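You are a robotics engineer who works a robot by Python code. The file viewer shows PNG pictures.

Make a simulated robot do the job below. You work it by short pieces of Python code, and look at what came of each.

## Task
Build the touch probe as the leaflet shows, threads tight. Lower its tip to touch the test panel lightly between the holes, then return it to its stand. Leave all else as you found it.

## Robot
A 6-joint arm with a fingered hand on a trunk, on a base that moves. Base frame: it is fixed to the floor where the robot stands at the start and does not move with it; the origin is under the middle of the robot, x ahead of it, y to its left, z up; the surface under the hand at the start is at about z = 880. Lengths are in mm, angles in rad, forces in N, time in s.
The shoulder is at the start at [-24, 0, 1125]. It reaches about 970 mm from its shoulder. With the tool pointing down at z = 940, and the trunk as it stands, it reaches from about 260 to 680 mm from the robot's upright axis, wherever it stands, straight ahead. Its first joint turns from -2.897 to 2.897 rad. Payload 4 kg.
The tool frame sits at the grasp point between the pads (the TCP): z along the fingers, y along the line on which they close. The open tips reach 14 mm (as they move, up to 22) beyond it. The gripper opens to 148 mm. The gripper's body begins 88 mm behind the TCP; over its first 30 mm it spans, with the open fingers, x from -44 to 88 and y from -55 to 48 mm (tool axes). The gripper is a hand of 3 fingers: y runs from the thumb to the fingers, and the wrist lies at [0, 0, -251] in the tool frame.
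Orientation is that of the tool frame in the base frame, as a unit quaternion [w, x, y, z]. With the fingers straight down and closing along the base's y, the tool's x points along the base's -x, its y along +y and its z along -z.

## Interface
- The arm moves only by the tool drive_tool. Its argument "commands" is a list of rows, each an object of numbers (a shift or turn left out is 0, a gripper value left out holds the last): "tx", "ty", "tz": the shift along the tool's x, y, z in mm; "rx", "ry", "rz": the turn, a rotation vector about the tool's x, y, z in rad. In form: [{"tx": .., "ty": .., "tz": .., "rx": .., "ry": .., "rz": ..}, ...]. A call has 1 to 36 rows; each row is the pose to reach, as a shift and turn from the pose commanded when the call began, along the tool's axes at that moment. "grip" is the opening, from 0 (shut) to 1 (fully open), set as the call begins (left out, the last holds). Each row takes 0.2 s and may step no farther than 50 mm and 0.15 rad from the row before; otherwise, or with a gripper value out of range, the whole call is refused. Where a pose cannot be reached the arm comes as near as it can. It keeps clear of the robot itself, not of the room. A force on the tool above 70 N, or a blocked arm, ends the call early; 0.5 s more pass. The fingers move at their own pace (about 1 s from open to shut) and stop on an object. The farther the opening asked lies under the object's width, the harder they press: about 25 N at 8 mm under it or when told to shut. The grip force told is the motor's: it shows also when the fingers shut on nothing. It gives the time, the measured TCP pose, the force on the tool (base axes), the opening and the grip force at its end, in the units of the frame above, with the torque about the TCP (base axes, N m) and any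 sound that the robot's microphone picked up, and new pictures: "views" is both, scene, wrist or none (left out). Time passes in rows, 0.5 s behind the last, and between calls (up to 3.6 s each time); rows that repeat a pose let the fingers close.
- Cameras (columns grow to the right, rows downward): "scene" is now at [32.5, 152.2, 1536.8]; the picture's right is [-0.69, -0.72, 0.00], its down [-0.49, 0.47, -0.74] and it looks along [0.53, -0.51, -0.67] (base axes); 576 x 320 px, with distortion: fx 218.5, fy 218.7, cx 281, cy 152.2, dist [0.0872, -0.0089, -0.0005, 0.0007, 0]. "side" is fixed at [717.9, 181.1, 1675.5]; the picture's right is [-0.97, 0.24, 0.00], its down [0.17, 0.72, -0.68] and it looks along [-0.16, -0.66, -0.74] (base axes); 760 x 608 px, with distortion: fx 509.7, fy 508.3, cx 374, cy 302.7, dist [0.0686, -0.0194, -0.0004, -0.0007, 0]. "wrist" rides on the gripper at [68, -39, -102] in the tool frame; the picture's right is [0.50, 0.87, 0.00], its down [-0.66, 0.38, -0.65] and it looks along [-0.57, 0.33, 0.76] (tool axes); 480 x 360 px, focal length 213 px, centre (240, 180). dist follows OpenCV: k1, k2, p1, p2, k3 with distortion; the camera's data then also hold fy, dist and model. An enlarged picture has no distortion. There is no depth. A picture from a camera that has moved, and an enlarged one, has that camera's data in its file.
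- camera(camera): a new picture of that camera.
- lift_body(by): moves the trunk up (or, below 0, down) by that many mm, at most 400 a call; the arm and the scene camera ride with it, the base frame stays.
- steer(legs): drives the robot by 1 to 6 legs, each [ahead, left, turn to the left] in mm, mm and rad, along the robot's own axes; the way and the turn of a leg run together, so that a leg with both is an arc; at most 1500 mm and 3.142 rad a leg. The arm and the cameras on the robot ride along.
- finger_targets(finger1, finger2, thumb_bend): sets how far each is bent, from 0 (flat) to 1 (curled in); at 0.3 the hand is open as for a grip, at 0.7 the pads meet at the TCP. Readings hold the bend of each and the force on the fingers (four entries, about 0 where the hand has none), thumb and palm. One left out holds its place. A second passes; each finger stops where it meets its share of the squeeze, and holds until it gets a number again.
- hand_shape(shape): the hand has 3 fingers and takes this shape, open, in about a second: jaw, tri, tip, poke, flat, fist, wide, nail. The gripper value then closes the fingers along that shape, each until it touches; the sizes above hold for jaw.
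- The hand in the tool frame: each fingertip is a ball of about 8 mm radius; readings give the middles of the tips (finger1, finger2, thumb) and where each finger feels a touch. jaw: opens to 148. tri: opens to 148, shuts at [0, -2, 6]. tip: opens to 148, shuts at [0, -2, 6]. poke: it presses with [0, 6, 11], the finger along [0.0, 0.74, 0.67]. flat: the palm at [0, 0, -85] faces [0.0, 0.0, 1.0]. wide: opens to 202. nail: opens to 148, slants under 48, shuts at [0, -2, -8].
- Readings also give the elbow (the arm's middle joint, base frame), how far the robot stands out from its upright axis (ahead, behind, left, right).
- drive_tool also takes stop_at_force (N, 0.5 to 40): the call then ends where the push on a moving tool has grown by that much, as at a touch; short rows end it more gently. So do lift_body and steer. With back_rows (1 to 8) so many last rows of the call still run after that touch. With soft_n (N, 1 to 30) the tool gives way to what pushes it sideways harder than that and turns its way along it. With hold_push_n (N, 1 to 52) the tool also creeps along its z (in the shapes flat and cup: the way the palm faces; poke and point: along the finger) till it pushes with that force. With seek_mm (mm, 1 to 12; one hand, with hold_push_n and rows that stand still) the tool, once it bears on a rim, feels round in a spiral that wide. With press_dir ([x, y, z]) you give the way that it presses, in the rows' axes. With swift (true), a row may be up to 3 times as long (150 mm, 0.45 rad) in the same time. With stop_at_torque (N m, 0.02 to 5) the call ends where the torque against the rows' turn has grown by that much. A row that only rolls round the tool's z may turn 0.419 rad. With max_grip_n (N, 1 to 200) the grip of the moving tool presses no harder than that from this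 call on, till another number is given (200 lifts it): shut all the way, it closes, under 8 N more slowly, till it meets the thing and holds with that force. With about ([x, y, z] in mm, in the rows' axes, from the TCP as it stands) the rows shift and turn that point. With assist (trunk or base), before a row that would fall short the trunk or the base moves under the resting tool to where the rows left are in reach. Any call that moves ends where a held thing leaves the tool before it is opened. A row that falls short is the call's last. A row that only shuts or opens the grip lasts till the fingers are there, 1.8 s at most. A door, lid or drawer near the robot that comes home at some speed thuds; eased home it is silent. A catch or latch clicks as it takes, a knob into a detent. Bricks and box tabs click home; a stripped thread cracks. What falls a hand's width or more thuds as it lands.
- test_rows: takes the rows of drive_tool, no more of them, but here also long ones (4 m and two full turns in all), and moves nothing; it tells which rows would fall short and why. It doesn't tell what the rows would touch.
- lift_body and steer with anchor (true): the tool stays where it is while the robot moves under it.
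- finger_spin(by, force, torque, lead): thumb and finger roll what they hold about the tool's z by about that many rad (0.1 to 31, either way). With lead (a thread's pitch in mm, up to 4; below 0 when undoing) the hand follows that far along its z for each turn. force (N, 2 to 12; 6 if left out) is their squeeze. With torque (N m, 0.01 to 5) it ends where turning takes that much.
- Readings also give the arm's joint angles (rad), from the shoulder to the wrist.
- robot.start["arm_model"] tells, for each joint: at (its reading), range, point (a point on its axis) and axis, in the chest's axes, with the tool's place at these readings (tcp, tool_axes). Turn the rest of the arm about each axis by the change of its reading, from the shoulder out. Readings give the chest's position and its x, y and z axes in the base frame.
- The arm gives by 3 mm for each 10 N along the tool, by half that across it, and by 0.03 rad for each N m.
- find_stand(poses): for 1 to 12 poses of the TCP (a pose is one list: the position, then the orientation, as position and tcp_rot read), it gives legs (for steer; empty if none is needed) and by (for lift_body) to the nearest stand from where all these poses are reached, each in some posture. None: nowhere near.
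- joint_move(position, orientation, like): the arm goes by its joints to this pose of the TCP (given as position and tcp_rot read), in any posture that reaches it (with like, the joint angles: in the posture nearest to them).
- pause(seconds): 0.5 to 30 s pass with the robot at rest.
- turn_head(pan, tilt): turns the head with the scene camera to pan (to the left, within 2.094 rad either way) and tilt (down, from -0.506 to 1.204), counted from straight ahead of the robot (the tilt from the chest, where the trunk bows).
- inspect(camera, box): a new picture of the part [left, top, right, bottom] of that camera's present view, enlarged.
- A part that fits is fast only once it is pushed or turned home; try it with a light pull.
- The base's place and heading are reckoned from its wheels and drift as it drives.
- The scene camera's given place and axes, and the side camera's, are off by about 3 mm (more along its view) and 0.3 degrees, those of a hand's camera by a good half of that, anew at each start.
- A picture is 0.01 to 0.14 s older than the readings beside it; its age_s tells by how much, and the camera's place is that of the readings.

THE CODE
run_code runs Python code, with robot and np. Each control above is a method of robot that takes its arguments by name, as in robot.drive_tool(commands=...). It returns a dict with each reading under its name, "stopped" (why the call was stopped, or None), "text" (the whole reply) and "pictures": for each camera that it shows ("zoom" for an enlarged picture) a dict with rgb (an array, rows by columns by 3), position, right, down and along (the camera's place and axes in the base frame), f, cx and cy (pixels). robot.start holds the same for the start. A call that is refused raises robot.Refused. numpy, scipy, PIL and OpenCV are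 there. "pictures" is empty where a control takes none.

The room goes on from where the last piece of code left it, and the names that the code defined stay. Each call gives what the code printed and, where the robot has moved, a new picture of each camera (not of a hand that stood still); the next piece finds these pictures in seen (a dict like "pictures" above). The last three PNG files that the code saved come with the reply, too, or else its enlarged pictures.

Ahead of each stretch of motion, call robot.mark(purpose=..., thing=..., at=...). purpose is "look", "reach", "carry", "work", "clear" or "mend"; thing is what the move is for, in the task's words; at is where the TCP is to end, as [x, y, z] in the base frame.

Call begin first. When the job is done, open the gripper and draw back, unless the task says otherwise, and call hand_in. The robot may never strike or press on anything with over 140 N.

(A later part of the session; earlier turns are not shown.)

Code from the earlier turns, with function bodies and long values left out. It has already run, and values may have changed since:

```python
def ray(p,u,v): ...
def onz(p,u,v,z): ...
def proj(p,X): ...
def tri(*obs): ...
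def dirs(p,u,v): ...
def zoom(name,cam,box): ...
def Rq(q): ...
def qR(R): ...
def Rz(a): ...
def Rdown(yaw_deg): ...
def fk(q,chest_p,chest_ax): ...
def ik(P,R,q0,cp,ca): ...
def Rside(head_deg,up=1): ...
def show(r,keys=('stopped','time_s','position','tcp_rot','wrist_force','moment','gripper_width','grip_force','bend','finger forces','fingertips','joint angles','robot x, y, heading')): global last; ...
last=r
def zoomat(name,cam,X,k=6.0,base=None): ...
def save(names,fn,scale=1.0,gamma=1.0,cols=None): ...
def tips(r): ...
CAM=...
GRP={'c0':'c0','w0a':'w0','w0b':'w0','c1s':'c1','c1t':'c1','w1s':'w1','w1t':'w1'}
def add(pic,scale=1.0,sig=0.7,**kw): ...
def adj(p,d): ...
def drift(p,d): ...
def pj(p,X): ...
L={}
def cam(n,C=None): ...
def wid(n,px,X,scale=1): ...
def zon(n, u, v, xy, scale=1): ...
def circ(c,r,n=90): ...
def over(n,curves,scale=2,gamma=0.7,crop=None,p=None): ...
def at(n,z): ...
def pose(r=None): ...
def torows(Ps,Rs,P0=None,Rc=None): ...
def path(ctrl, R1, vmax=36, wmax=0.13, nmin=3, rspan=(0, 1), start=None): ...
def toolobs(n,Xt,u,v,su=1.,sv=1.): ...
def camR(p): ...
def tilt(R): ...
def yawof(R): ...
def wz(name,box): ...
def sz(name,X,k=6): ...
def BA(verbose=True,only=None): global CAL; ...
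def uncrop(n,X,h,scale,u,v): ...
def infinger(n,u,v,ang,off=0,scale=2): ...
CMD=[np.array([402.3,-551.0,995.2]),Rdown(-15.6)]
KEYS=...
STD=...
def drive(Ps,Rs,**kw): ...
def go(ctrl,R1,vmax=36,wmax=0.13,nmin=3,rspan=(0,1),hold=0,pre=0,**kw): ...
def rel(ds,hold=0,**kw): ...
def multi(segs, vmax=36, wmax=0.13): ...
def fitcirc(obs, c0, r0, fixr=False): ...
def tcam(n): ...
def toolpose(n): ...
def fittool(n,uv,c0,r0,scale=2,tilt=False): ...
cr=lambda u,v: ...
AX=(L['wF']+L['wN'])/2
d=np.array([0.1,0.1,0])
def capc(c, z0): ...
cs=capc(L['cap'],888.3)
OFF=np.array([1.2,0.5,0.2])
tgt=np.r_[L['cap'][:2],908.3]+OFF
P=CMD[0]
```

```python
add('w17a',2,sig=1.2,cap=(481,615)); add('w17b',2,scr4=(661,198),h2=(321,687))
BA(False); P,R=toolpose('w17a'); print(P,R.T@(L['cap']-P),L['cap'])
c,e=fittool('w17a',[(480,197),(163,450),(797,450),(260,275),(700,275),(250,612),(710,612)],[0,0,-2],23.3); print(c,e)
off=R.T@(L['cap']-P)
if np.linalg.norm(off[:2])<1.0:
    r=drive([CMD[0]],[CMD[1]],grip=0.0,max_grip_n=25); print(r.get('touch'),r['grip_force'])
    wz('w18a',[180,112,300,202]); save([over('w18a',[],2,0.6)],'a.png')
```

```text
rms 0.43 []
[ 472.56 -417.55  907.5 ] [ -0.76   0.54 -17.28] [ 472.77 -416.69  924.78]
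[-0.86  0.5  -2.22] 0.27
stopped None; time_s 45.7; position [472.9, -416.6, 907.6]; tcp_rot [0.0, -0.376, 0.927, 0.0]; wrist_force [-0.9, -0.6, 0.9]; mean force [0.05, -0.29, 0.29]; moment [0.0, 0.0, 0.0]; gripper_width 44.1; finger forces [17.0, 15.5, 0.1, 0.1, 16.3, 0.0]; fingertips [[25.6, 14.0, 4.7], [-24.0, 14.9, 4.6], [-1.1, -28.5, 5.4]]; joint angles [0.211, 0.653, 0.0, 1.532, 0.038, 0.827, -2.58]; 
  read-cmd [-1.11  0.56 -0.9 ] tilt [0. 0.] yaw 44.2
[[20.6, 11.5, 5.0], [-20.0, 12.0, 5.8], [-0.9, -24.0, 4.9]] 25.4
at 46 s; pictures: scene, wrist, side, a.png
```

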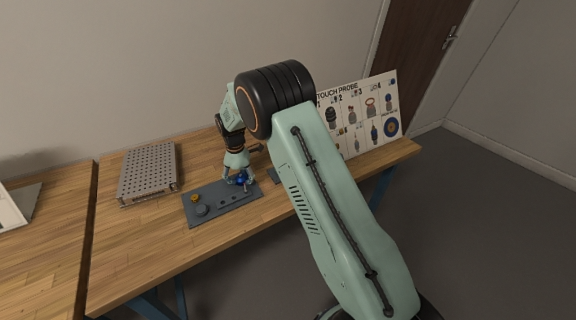

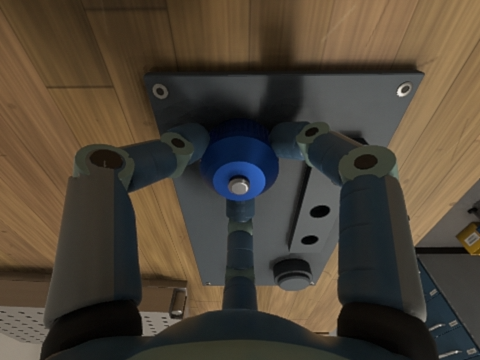

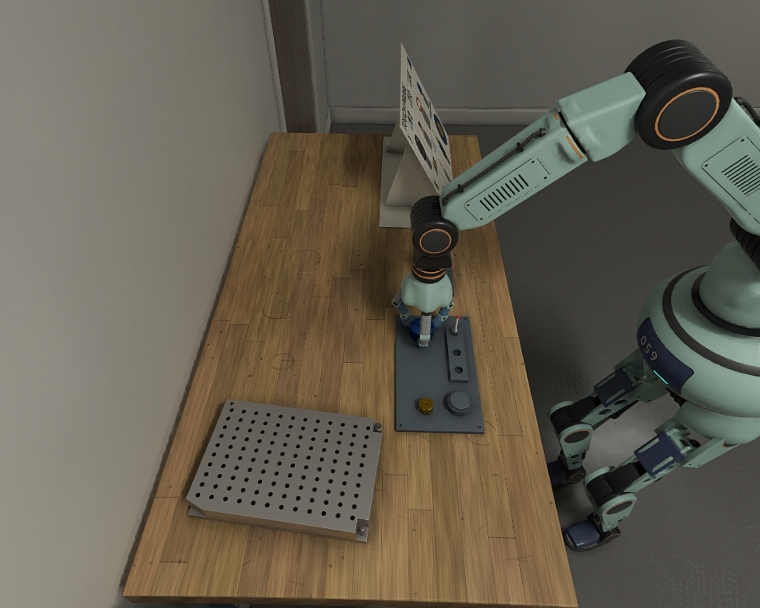

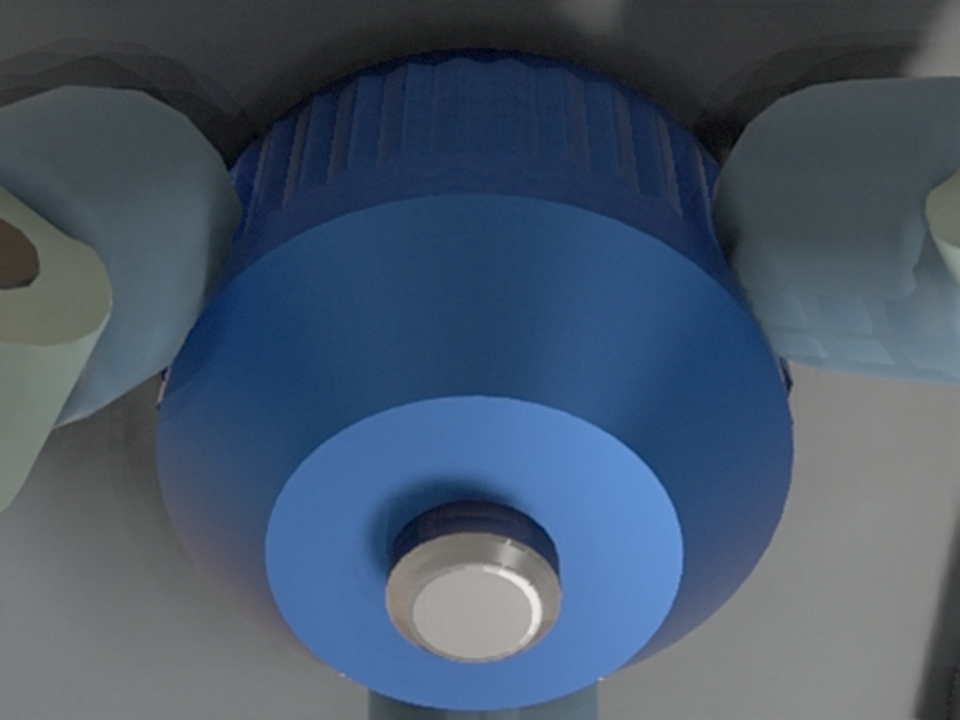

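```python
tgt=np.array([399.25,-560.6,1009.5]); P=CMD[0]
robot.mark(purpose='carry',thing='blue cap',at=[tgt[0],tgt[1],992])
r=go([P+[0,0,90],P+[-3,-8,165],tgt+[8,15,60],tgt+[0,0,40],tgt+[0,0,22],tgt],Rdown(44),vmax=30)
wz('w19a',[180,105,300,195]); wz('w19b',[140,10,380,190]); sz('s19',AX+[0,0,12])
zoomat('c19','scene',AX+[0,0,0],6,seen['scene']) if False else None
sc=robot.camera(camera='scene')['pictures']['scene']; zoomat('c19','scene',AX,6,sc); CAM['c19']='scene'; GRP['c19']='c19'
save([over('w19a',[],2,0.6),over('s19',[],4,0.6,(AX+[0,0,12],360))],'a.png'); save([over('w19b',[],2,0.6),over('c19',[],2,0.6)],'b.png')
```

```text
stopped None; time_s 48.9; position [399.4, -561.6, 1008.4]; tcp_rot [0.0, -0.376, 0.927, 0.0]; wrist_force [-0.3, -0.7, -0.5]; moment [0.0, 0.01, 0.0]; gripper_width 44.1; finger forces [21.1, 21.4, 0.0, 0.0, 21.9, 0.0]; fingertips [[23.8, 14.2, 4.3], [-23.9, 13.8, 5.5], [-1.1, -28.5, 5.4]]; joint angles [0.515, 0.475, 0.0, 1.553, 0.079, 0.998, -2.899]; 
  read-cmd [ 0.15 -1.   -1.1 ] tilt [0. 0.] yaw 44.2
at 49 s; pictures: scene, wrist, side, a.png
```

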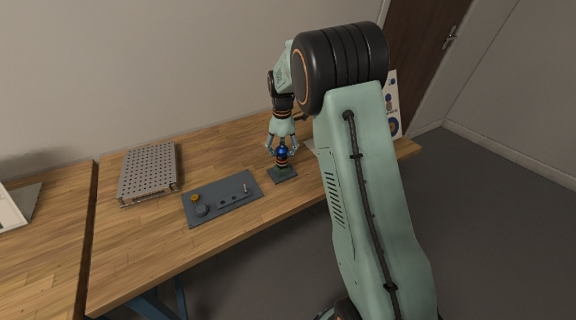

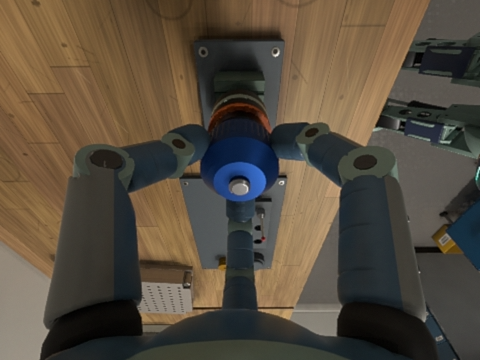

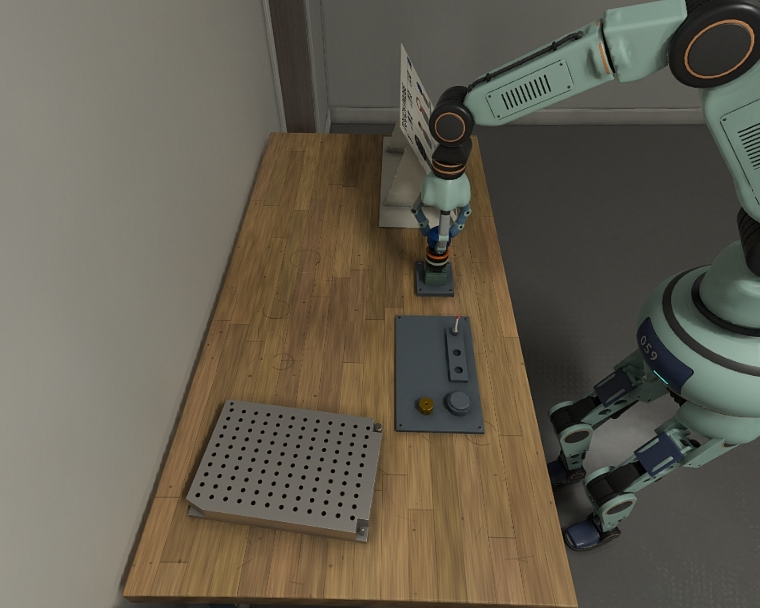

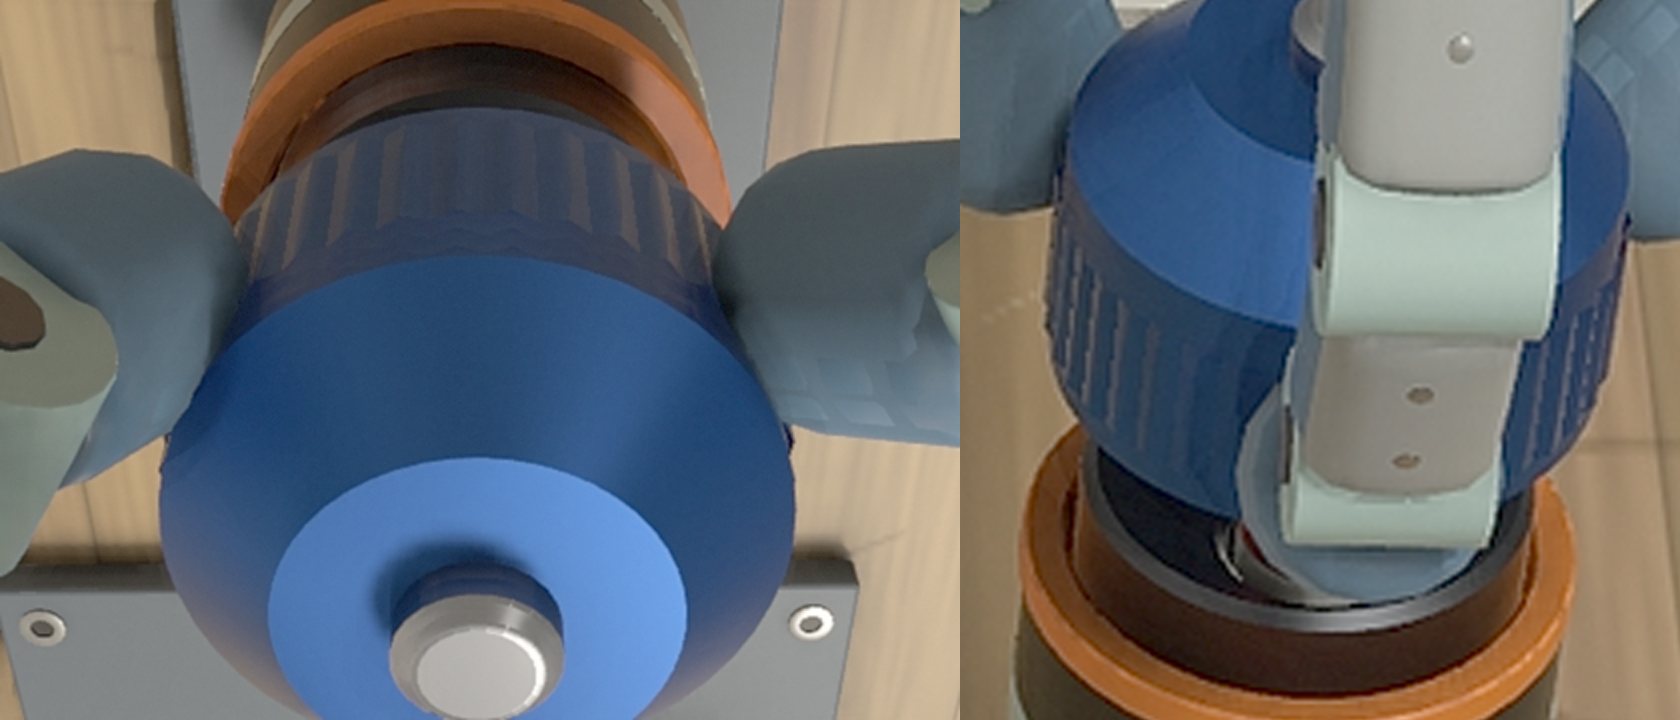

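```python
cnt=[0]
def sv(ims):
    cnt[0]+=1; save(ims,'v%03d.png'%cnt[0])
sv([over('w19b',[],2,0.6)]); sv([over('c19',[],2,0.6)])
```

```text
at 49 s; pictures: v001.png, v002.png
```

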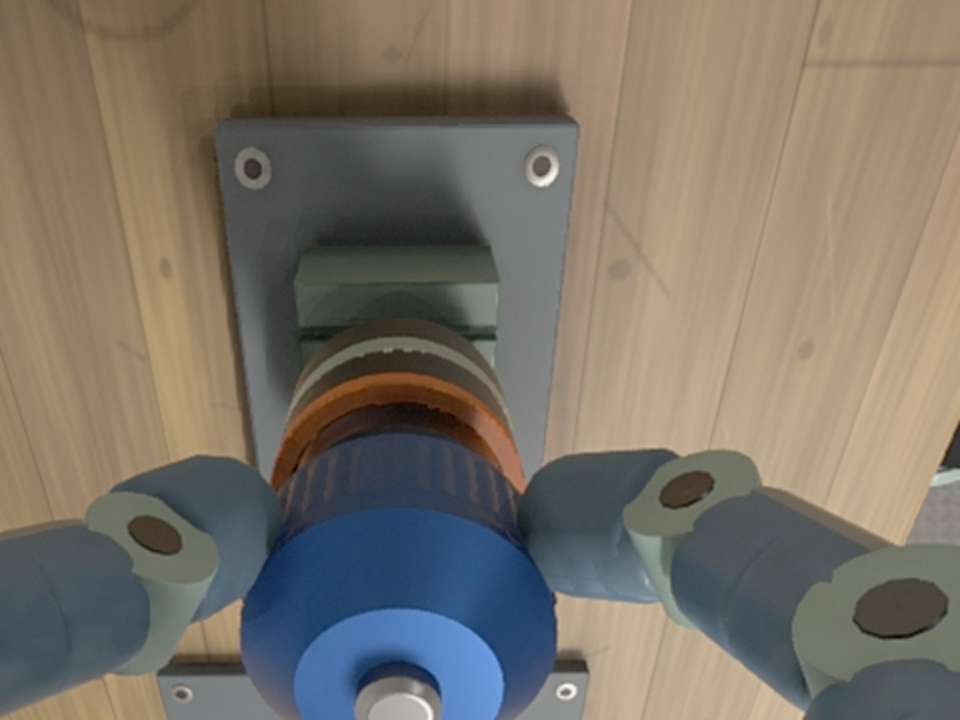

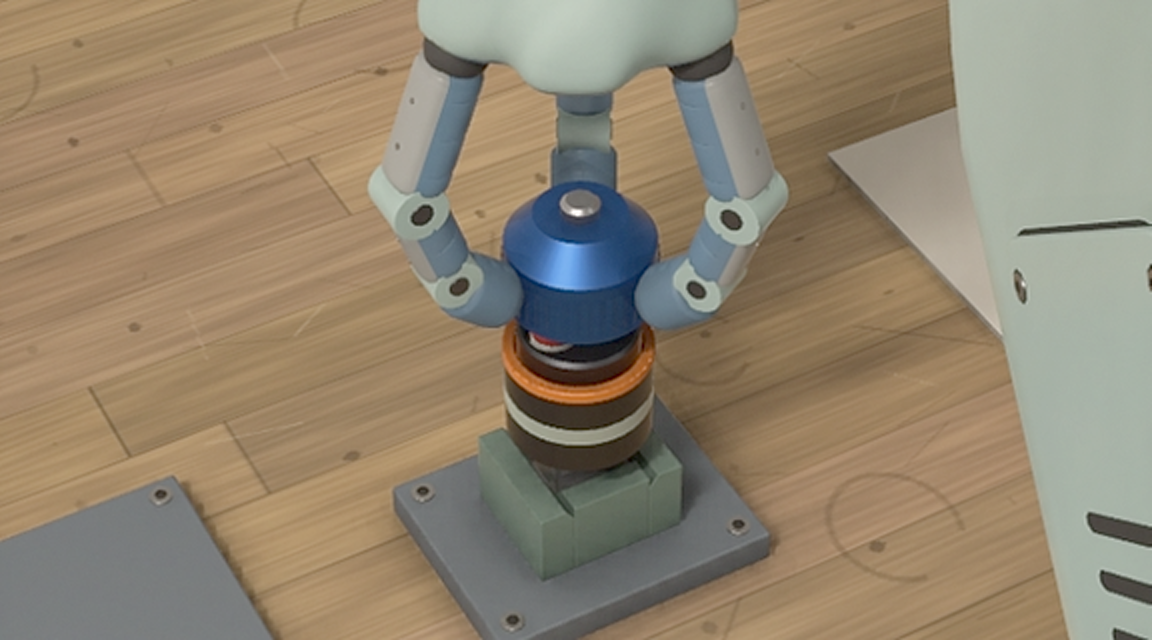

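```python
add('w19b',2,st3=(253,168),st4=(541,166),scr3=(181,694),scr4=(566,691))
add('w19a',2,sig=1.2,stud19=(477,677))
add('c19',2,sig=0.5,scr3=(161,495),st1=(422,492),st2=(513,620),st4=(738,525),stud19=(580,201))
BA(False); AX=(L['wF']+L['wN'])/2; P,R=toolpose('w19a'); print('tool',P,1000*R[:2,2],'stud',L['stud19'],R.T@(L['stud19']-P),'axis',AX)
s=L['stud19']; cs=[circ(s-[0,0,36],23.3,50),circ(s-[0,0,15],23.3,50),circ(AX-[0,0,1],19.3,50)]
sv([over('w19a',cs,2,0.6),over('s19',cs,4,0.6,(AX+[0,0,12],360))]); sv([over('c19',cs,6,0.6,(AX+[0,0,12],400))])
```

```text
rms 0.42 []
tool [ 398.62 -560.89 1008.5 ] [-1.18  2.47] stud [ 398.95 -560.5  1026.96] [ -0.53   0.1  -18.46] axis [ 399.01 -559.98  977.26]
at 49 s; pictures: v003.png, v004.png
```

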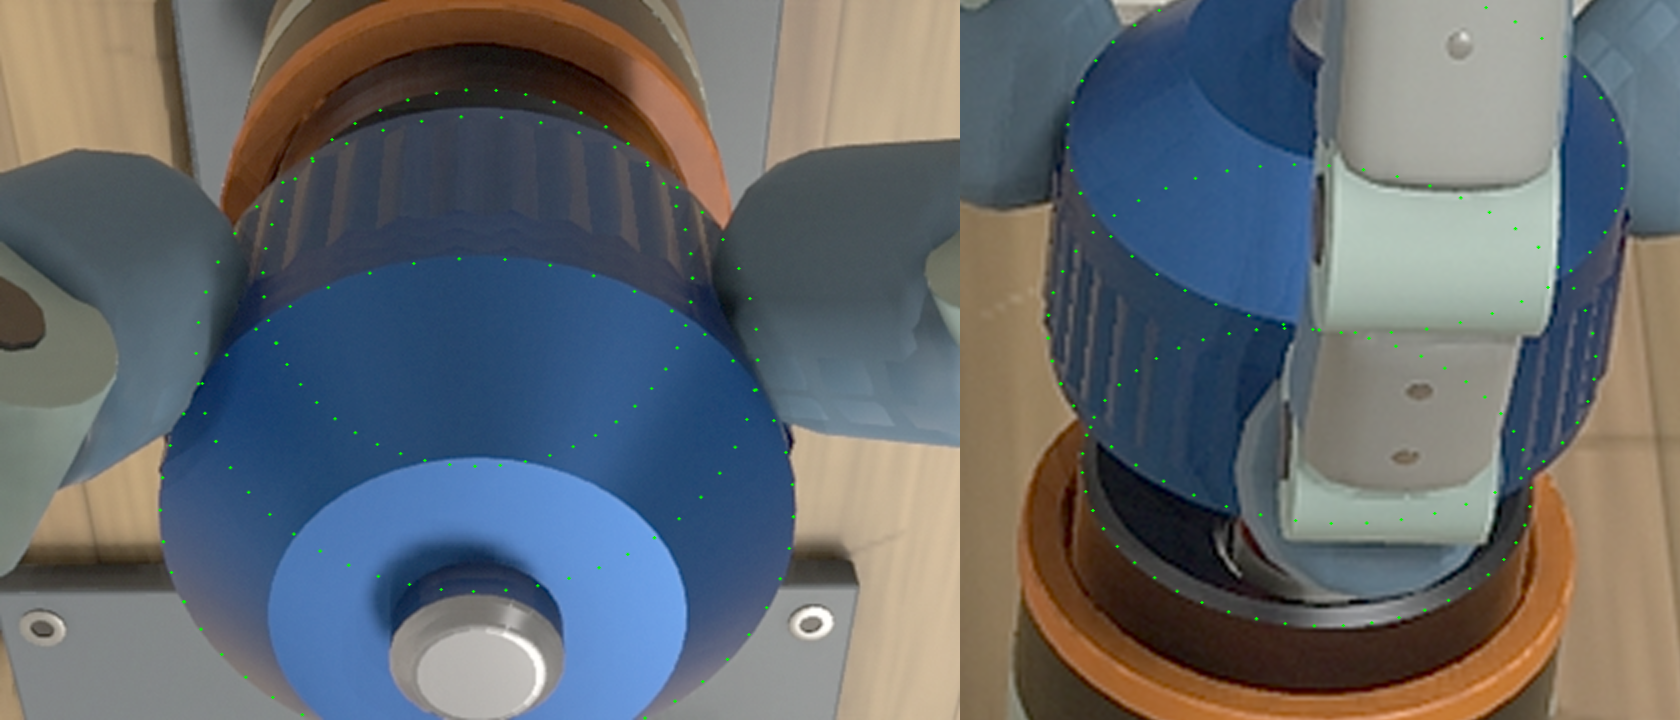

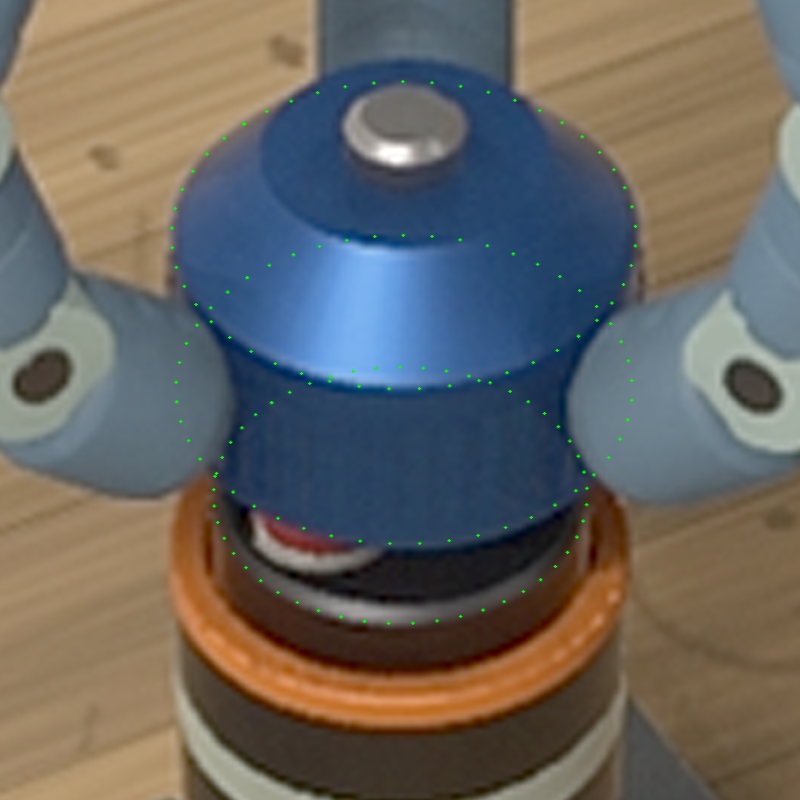

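```python
d=np.array([0.1,0.7,0]); C_before=CMD[0].copy()
r=rel([d+[0,0,-z] for z in (4,8,11,13,14.5,16,17.5,19,20.5,22)],stop_at_force=5)
def look(i,X=None,h=360):
    X=AX if X is None else X
    wz('w%da'%i,[180,105,300,195]); sz('s%d'%i,X)
    sc=robot.camera(camera='scene')['pictures']['scene']; zoomat('c%d'%i,'scene',X,6,sc); CAM['c%d'%i]='scene'; GRP['c%d'%i]='c%d'%i
    sv([over('w%da'%i,[],1.5,0.6),over('s%d'%i,[],3,0.6,(X,270)),over('c%d'%i,[],4,0.6,(X,270))])
look(20)
```

```text
stopped stopped in row 10: the force on the tool changed by as much as was asked; the commanded pose now lies on the row's line, as far along as the tool got; time_s 51.4; position [399.7, -560.3, 991.2]; tcp_rot [0.0, -0.376, 0.927, 0.0]; wrist_force [0.0, 0.3, 0.4]; moment [0.02, 0.0, 0.01]; gripper_width 44.3; finger forces [22.1, 21.9, 0.1, 0.1, 22.7, 0.1]; fingertips [[23.8, 14.2, 4.3], [-23.9, 13.8, 5.5], [-1.1, -28.5, 5.4]]; joint angles [0.511, 0.496, 0.0, 1.571, 0.08, 0.96, -2.899]; 
  >> stopped in row 10 the force on the tool changed by as much as was asked; the commanded pose now lies on the row's line, as far along as the tool got
  TEXT: ["stopped in row 10: the force on the tool changed by as much as was asked; the commanded pose now lies on the row's line, as far along as the tool got"]
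  read-cmd [0. 0. 0.] tilt [0. 0.] yaw 44.2
at 51 s; pictures: scene, wrist, side, v005.png
```

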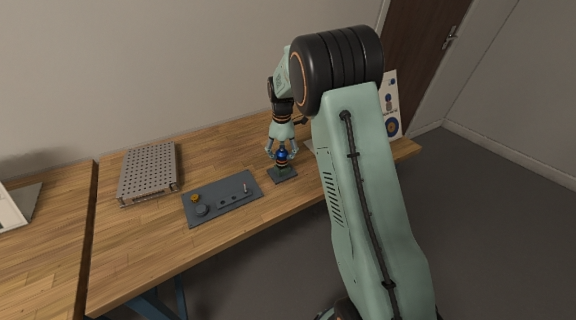

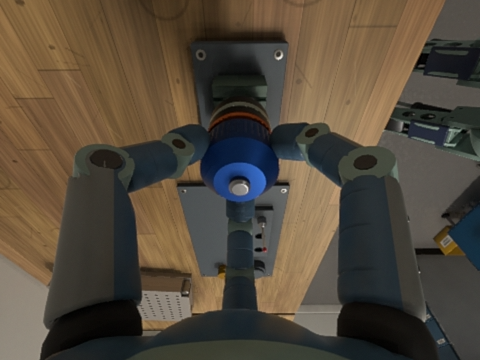

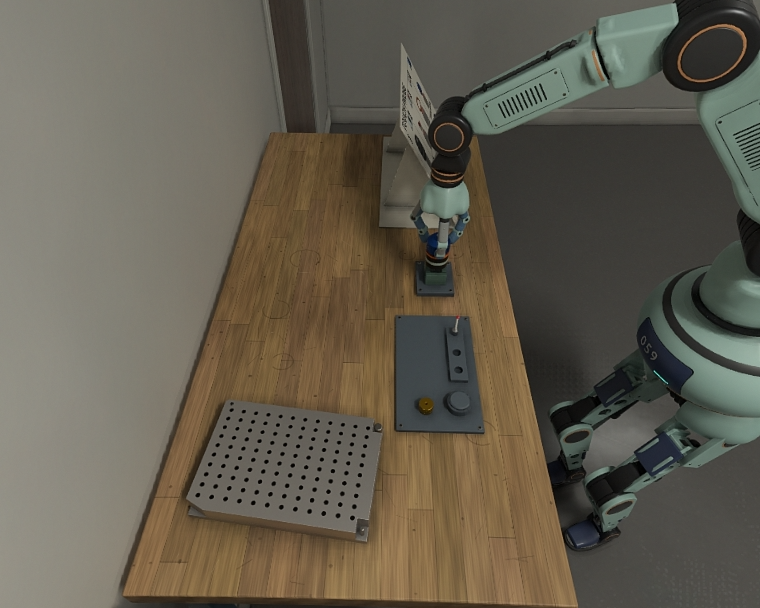

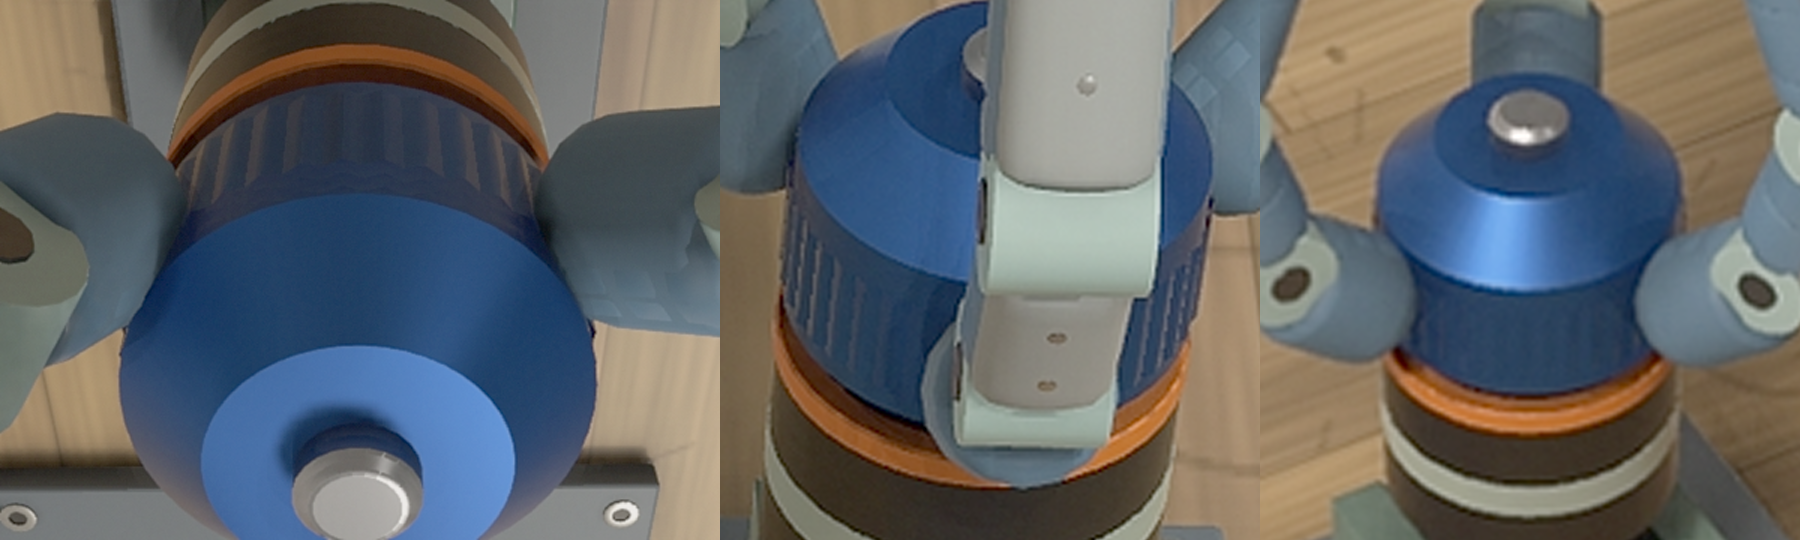

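```python
def turn(total,step,**kw):
    n=int(np.ceil(abs(total)/step-1e-6)); a=np.arange(1,n+1)*total/n
    rows=[dict(rz=float(x)) for x in a]
    j0=last['joint angles'][6]; z0=last['position'][2]
    r=robot.drive_tool(commands=rows,**kw); show(r,KEYS)
    for k in r:
        if k not in STD: print('  >>',k,r[k])
    print('  turned',round(r['joint angles'][6]-j0,3),'dz',round(r['position'][2]-z0,1))
    P,R=pose(r); CMD[1]=Rdown(yawof(R))
    if 'hold_push_n' in kw: CMD[0]=np.r_[CMD[0][:2],P[2]]
    return r
CMD[0]=np.array([399.35,-559.9,991.5]); CMD[1]=Rdown(44.1)
robot.mark(purpose='work',thing='blue cap',at=[399.4,-560,988])
try:
    r=turn(5.75,0.25,hold_push_n=5,stop_at_torque=0.25)
    look(21)
except robot.Refused as e: print('refused',e)
```

```text
stopped None; time_s 56.5; position [399.0, -559.7, 989.8]; tcp_rot [0.001, -0.605, 0.796, -0.001]; wrist_force [1.0, -0.2, 3.2]; moment [-0.01, 0.02, 0.0]; gripper_width 44.4; finger forces [22.2, 22.0, 0.0, 0.0, 22.8, 0.0]; fingertips [[23.8, 14.2, 4.3], [-23.9, 13.8, 5.5], [-1.1, -28.5, 5.4]]; joint angles [0.511, 0.496, 0.0, 1.576, 0.08, 0.953, 2.855]; 
  turned 5.754 dz -1.4
at 56 s; pictures: scene, wrist, side, v006.png
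```

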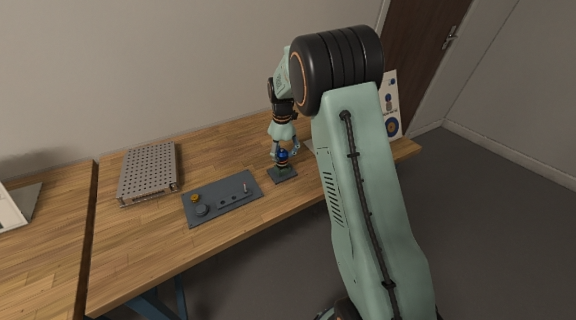

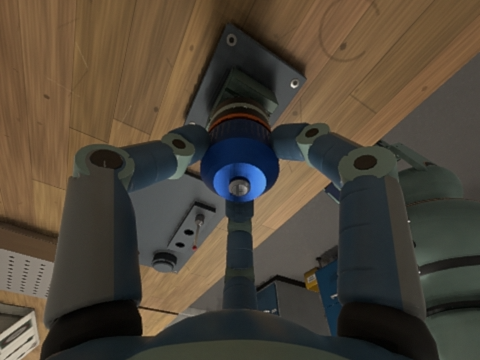

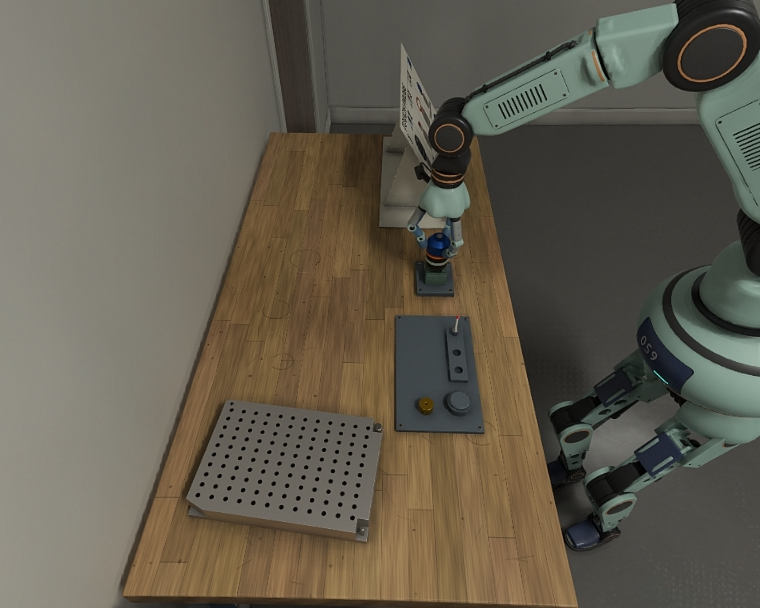

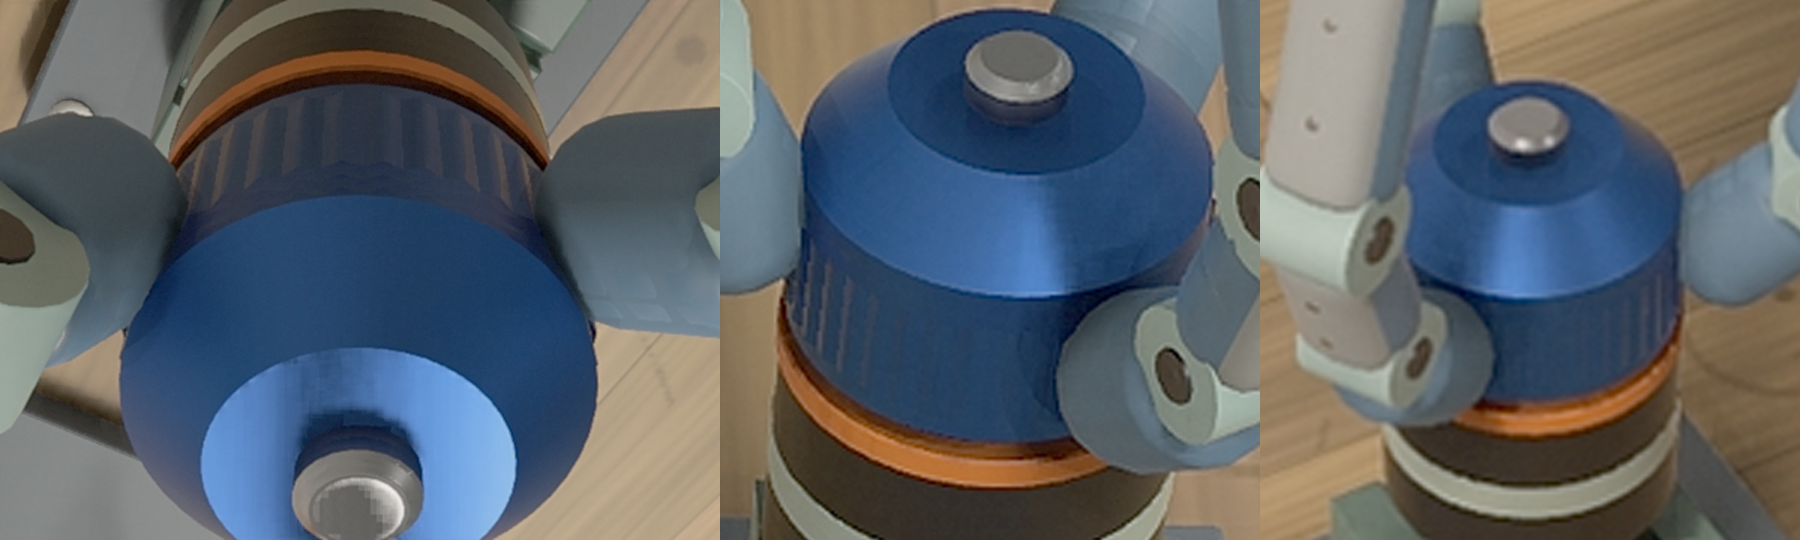

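```python
print('stud z',zon('s21',*uncrop('s21',AX,270,3,300,56),AX), zon('c21',*uncrop('c21',AX,270,4,268,121),AX), zon('c20',*uncrop('c20',AX,270,4,268,113),AX))
def rewind(total,grip,dz=0):
    n=int(np.ceil(total/0.41)); rows=[{}]+[dict(rz=float(-total*i/n)) for i in range(1,n+1)]
    r=robot.drive_tool(commands=rows,grip=grip); show(r,KEYS); CMD[1]=Rdown(yawof(pose(r)[1])); return r
r=rewind(5.75,0.41)
look(22)
```

```text
stud z 1009.1758327042413 1008.2505032156881 1010.0092390590552
stopped None; time_s 60.8; position [400.0, -559.0, 988.6]; tcp_rot [0.0, -0.378, 0.926, 0.003]; wrist_force [0.6, -0.3, -0.7]; moment [0.06, 0.01, -0.02]; gripper_width 60.5; finger forces [0.0, 0.1, 0.0, 0.0, 0.0, 0.0]; fingertips [[33.0, 19.0, 5.1], [-32.8, 18.7, 6.2], [-0.3, -38.2, 6.2]]; joint angles [0.51, 0.503, 0.0, 1.571, 0.082, 0.958, -2.901];
at 61 s; pictures: scene, wrist, side, v007.png
```

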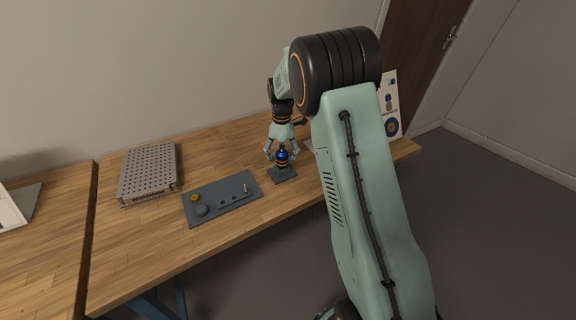

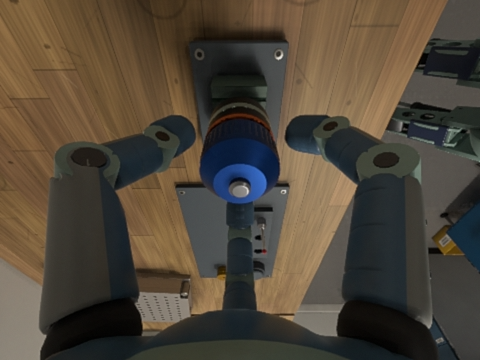

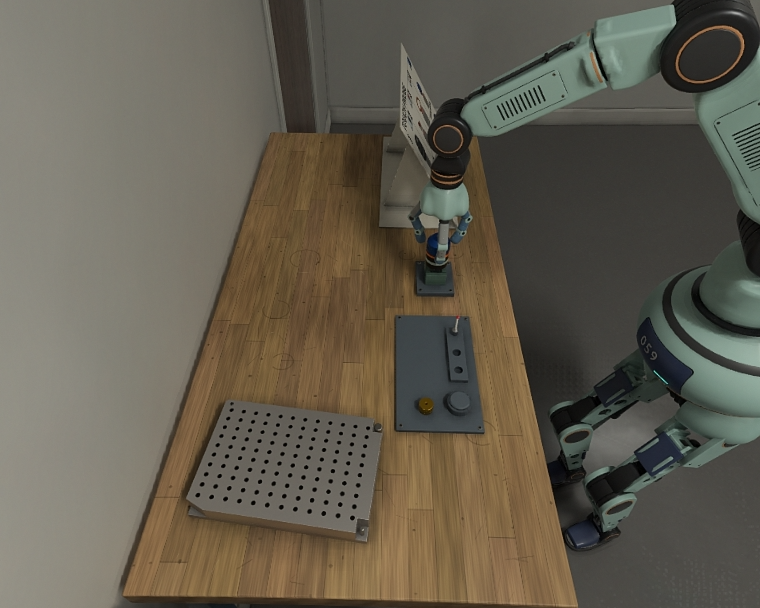

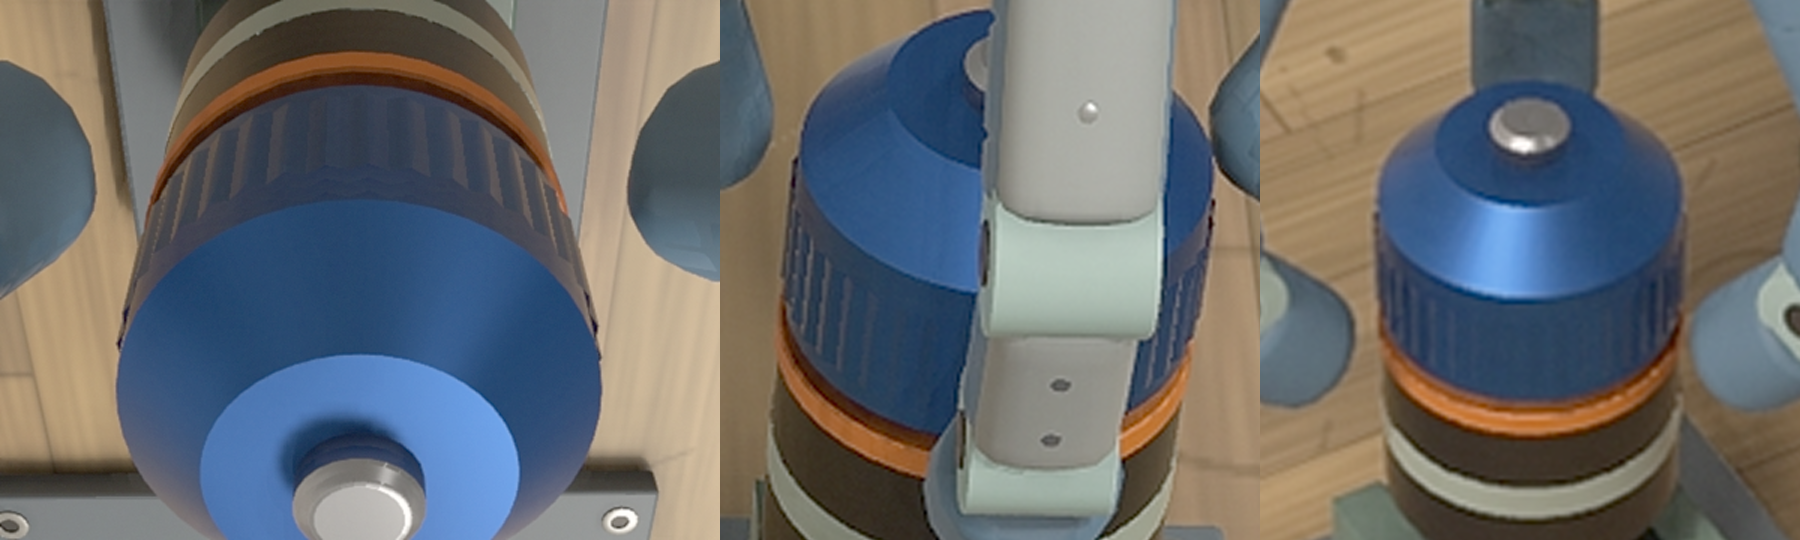

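```python
r=robot.drive_tool(commands=[{}],grip=0.0); show(r,KEYS)
r=turn(5.8,0.29,hold_push_n=5,stop_at_torque=0.25)
look(23)
```

```text
stopped None; time_s 62.0; position [399.9, -559.3, 987.9]; tcp_rot [-0.001, -0.374, 0.927, 0.002]; wrist_force [1.1, -0.3, -0.1]; mean force [-0.06, 0.15, 0.03]; moment [-0.01, -0.04, 0.01]; gripper_width 41.4; finger forces [21.2, 21.5, 0.0, 0.1, 22.4, 0.0]; fingertips [[24.8, 13.1, 6.0], [-24.4, 13.9, 5.9], [0.2, -27.9, 5.5]]; joint angles [0.51, 0.503, 0.0, 1.571, 0.082, 0.956, -2.896]; 
stopped None; time_s 66.5; position [400.8, -559.6, 984.9]; tcp_rot [0.001, -0.585, 0.811, 0.001]; wrist_force [-0.6, 0.2, 4.8]; moment [-0.04, -0.05, 0.06]; gripper_width 41.7; finger forces [23.2, 23.7, 0.0, 0.0, 24.9, 0.1]; fingertips [[23.8, 13.6, 4.4], [-24.1, 13.9, 4.6], [0.2, -27.9, 5.5]]; joint angles [0.511, 0.504, 0.0, 1.574, 0.087, 0.948, 2.901]; 
  turned 5.797 dz -3.0
at 66 s; pictures: scene, wrist, side, v008.png
```

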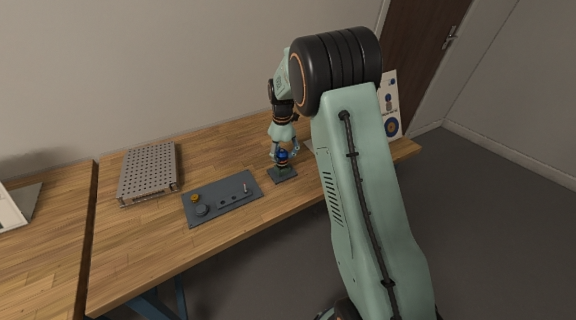

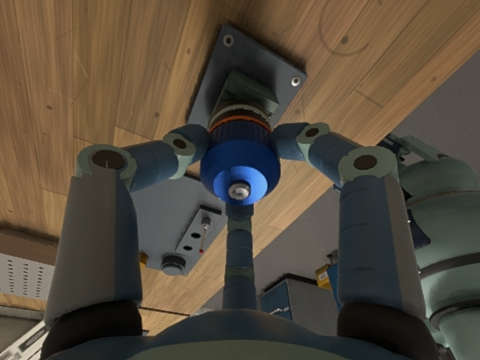

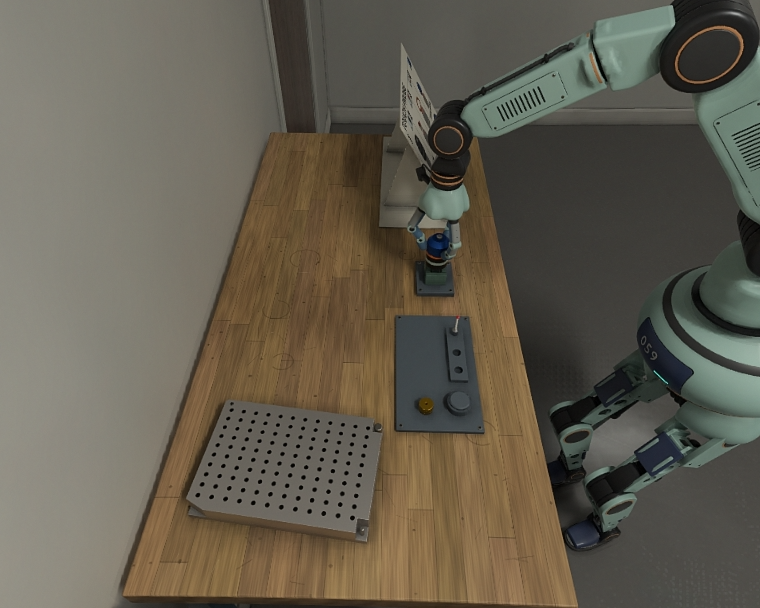

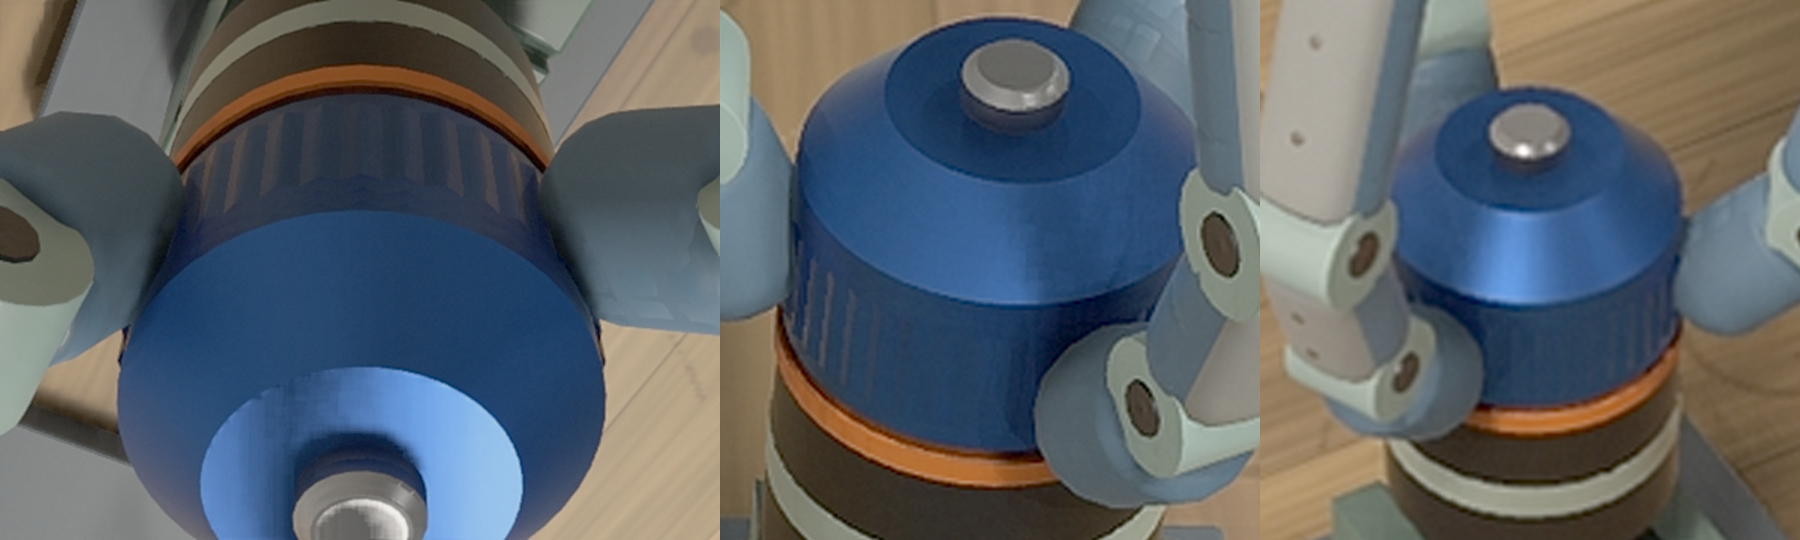

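```python
def rewind(total,grip,dz=0,dxy=(0,0)):
    n=int(np.ceil(total/0.41)); t=CMD[1].T@np.array([dxy[0],dxy[1],dz]); sh=dict(tx=float(t[0]),ty=float(t[1]),tz=float(t[2]))
    rows=[{}]
    if np.any(t): rows.append(dict(sh,rz=-0.14)); a0=0.14
    else: a0=0
    n=int(np.ceil((total-a0)/0.41)); rows+=[dict(sh,rz=float(-a0-(total-a0)*i/n)) for i in range(1,n+1)]
    r=robot.drive_tool(commands=rows,grip=grip); show(r,KEYS); CMD[1]=Rdown(yawof(pose(r)[1])); CMD[0]=np.r_[CMD[0][:2]+dxy,r['position'][2]]; return r
r=rewind(5.8,0.41,dz=4.0)
r=robot.drive_tool(commands=[{}],grip=0.0); show(r,KEYS)
r=turn(5.8,0.22,hold_push_n=3,stop_at_torque=0.3)
look(24)
```

```text
stopped None; time_s 71.2; position [400.5, -560.8, 987.7]; tcp_rot [0.0, -0.378, 0.926, 0.0]; wrist_force [0.0, 0.2, 1.2]; moment [-0.01, -0.03, 0.0]; gripper_width 61.3; finger forces [0.0, 0.0, 0.0, 0.0, 0.0, 0.1]; fingertips [[33.3, 18.9, 5.6], [-34.1, 17.9, 6.3], [0.1, -37.9, 6.0]]; joint angles [0.51, 0.501, 0.0, 1.574, 0.079, 0.951, -2.902]; 
stopped None; time_s 73.4; position [400.3, -560.5, 987.5]; tcp_rot [0.0, -0.376, 0.926, 0.0]; wrist_force [0.5, 0.7, -0.9]; mean force [0.0, -0.21, 0.23]; moment [0.0, 0.01, 0.02]; gripper_width 44.0; finger forces [21.5, 21.1, 0.0, 0.0, 21.8, 0.1]; fingertips [[24.6, 14.4, 4.7], [-23.7, 15.0, 4.9], [-0.6, -28.1, 5.3]]; joint angles [0.51, 0.499, 0.0, 1.578, 0.08, 0.949, -2.897]; 
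stopped None; time_s 79.2; position [400.4, -560.6, 984.5]; tcp_rot [0.002, -0.584, 0.811, 0.002]; wrist_force [0.9, 0.5, 2.9]; moment [-0.06, -0.01, 0.0]; gripper_width 44.0; finger forces [22.3, 21.9, 0.0, 0.1, 23.8, 0.0]; fingertips [[24.6, 14.4, 4.7], [-23.7, 15.0, 4.9], [-0.6, -28.1, 5.3]]; joint angles [0.511, 0.508, 0.0, 1.574, 0.084, 0.949, 2.904]; 
  turned 5.801 dz -3.0
at 79 s; pictures: scene, wrist, side, v009.png
```

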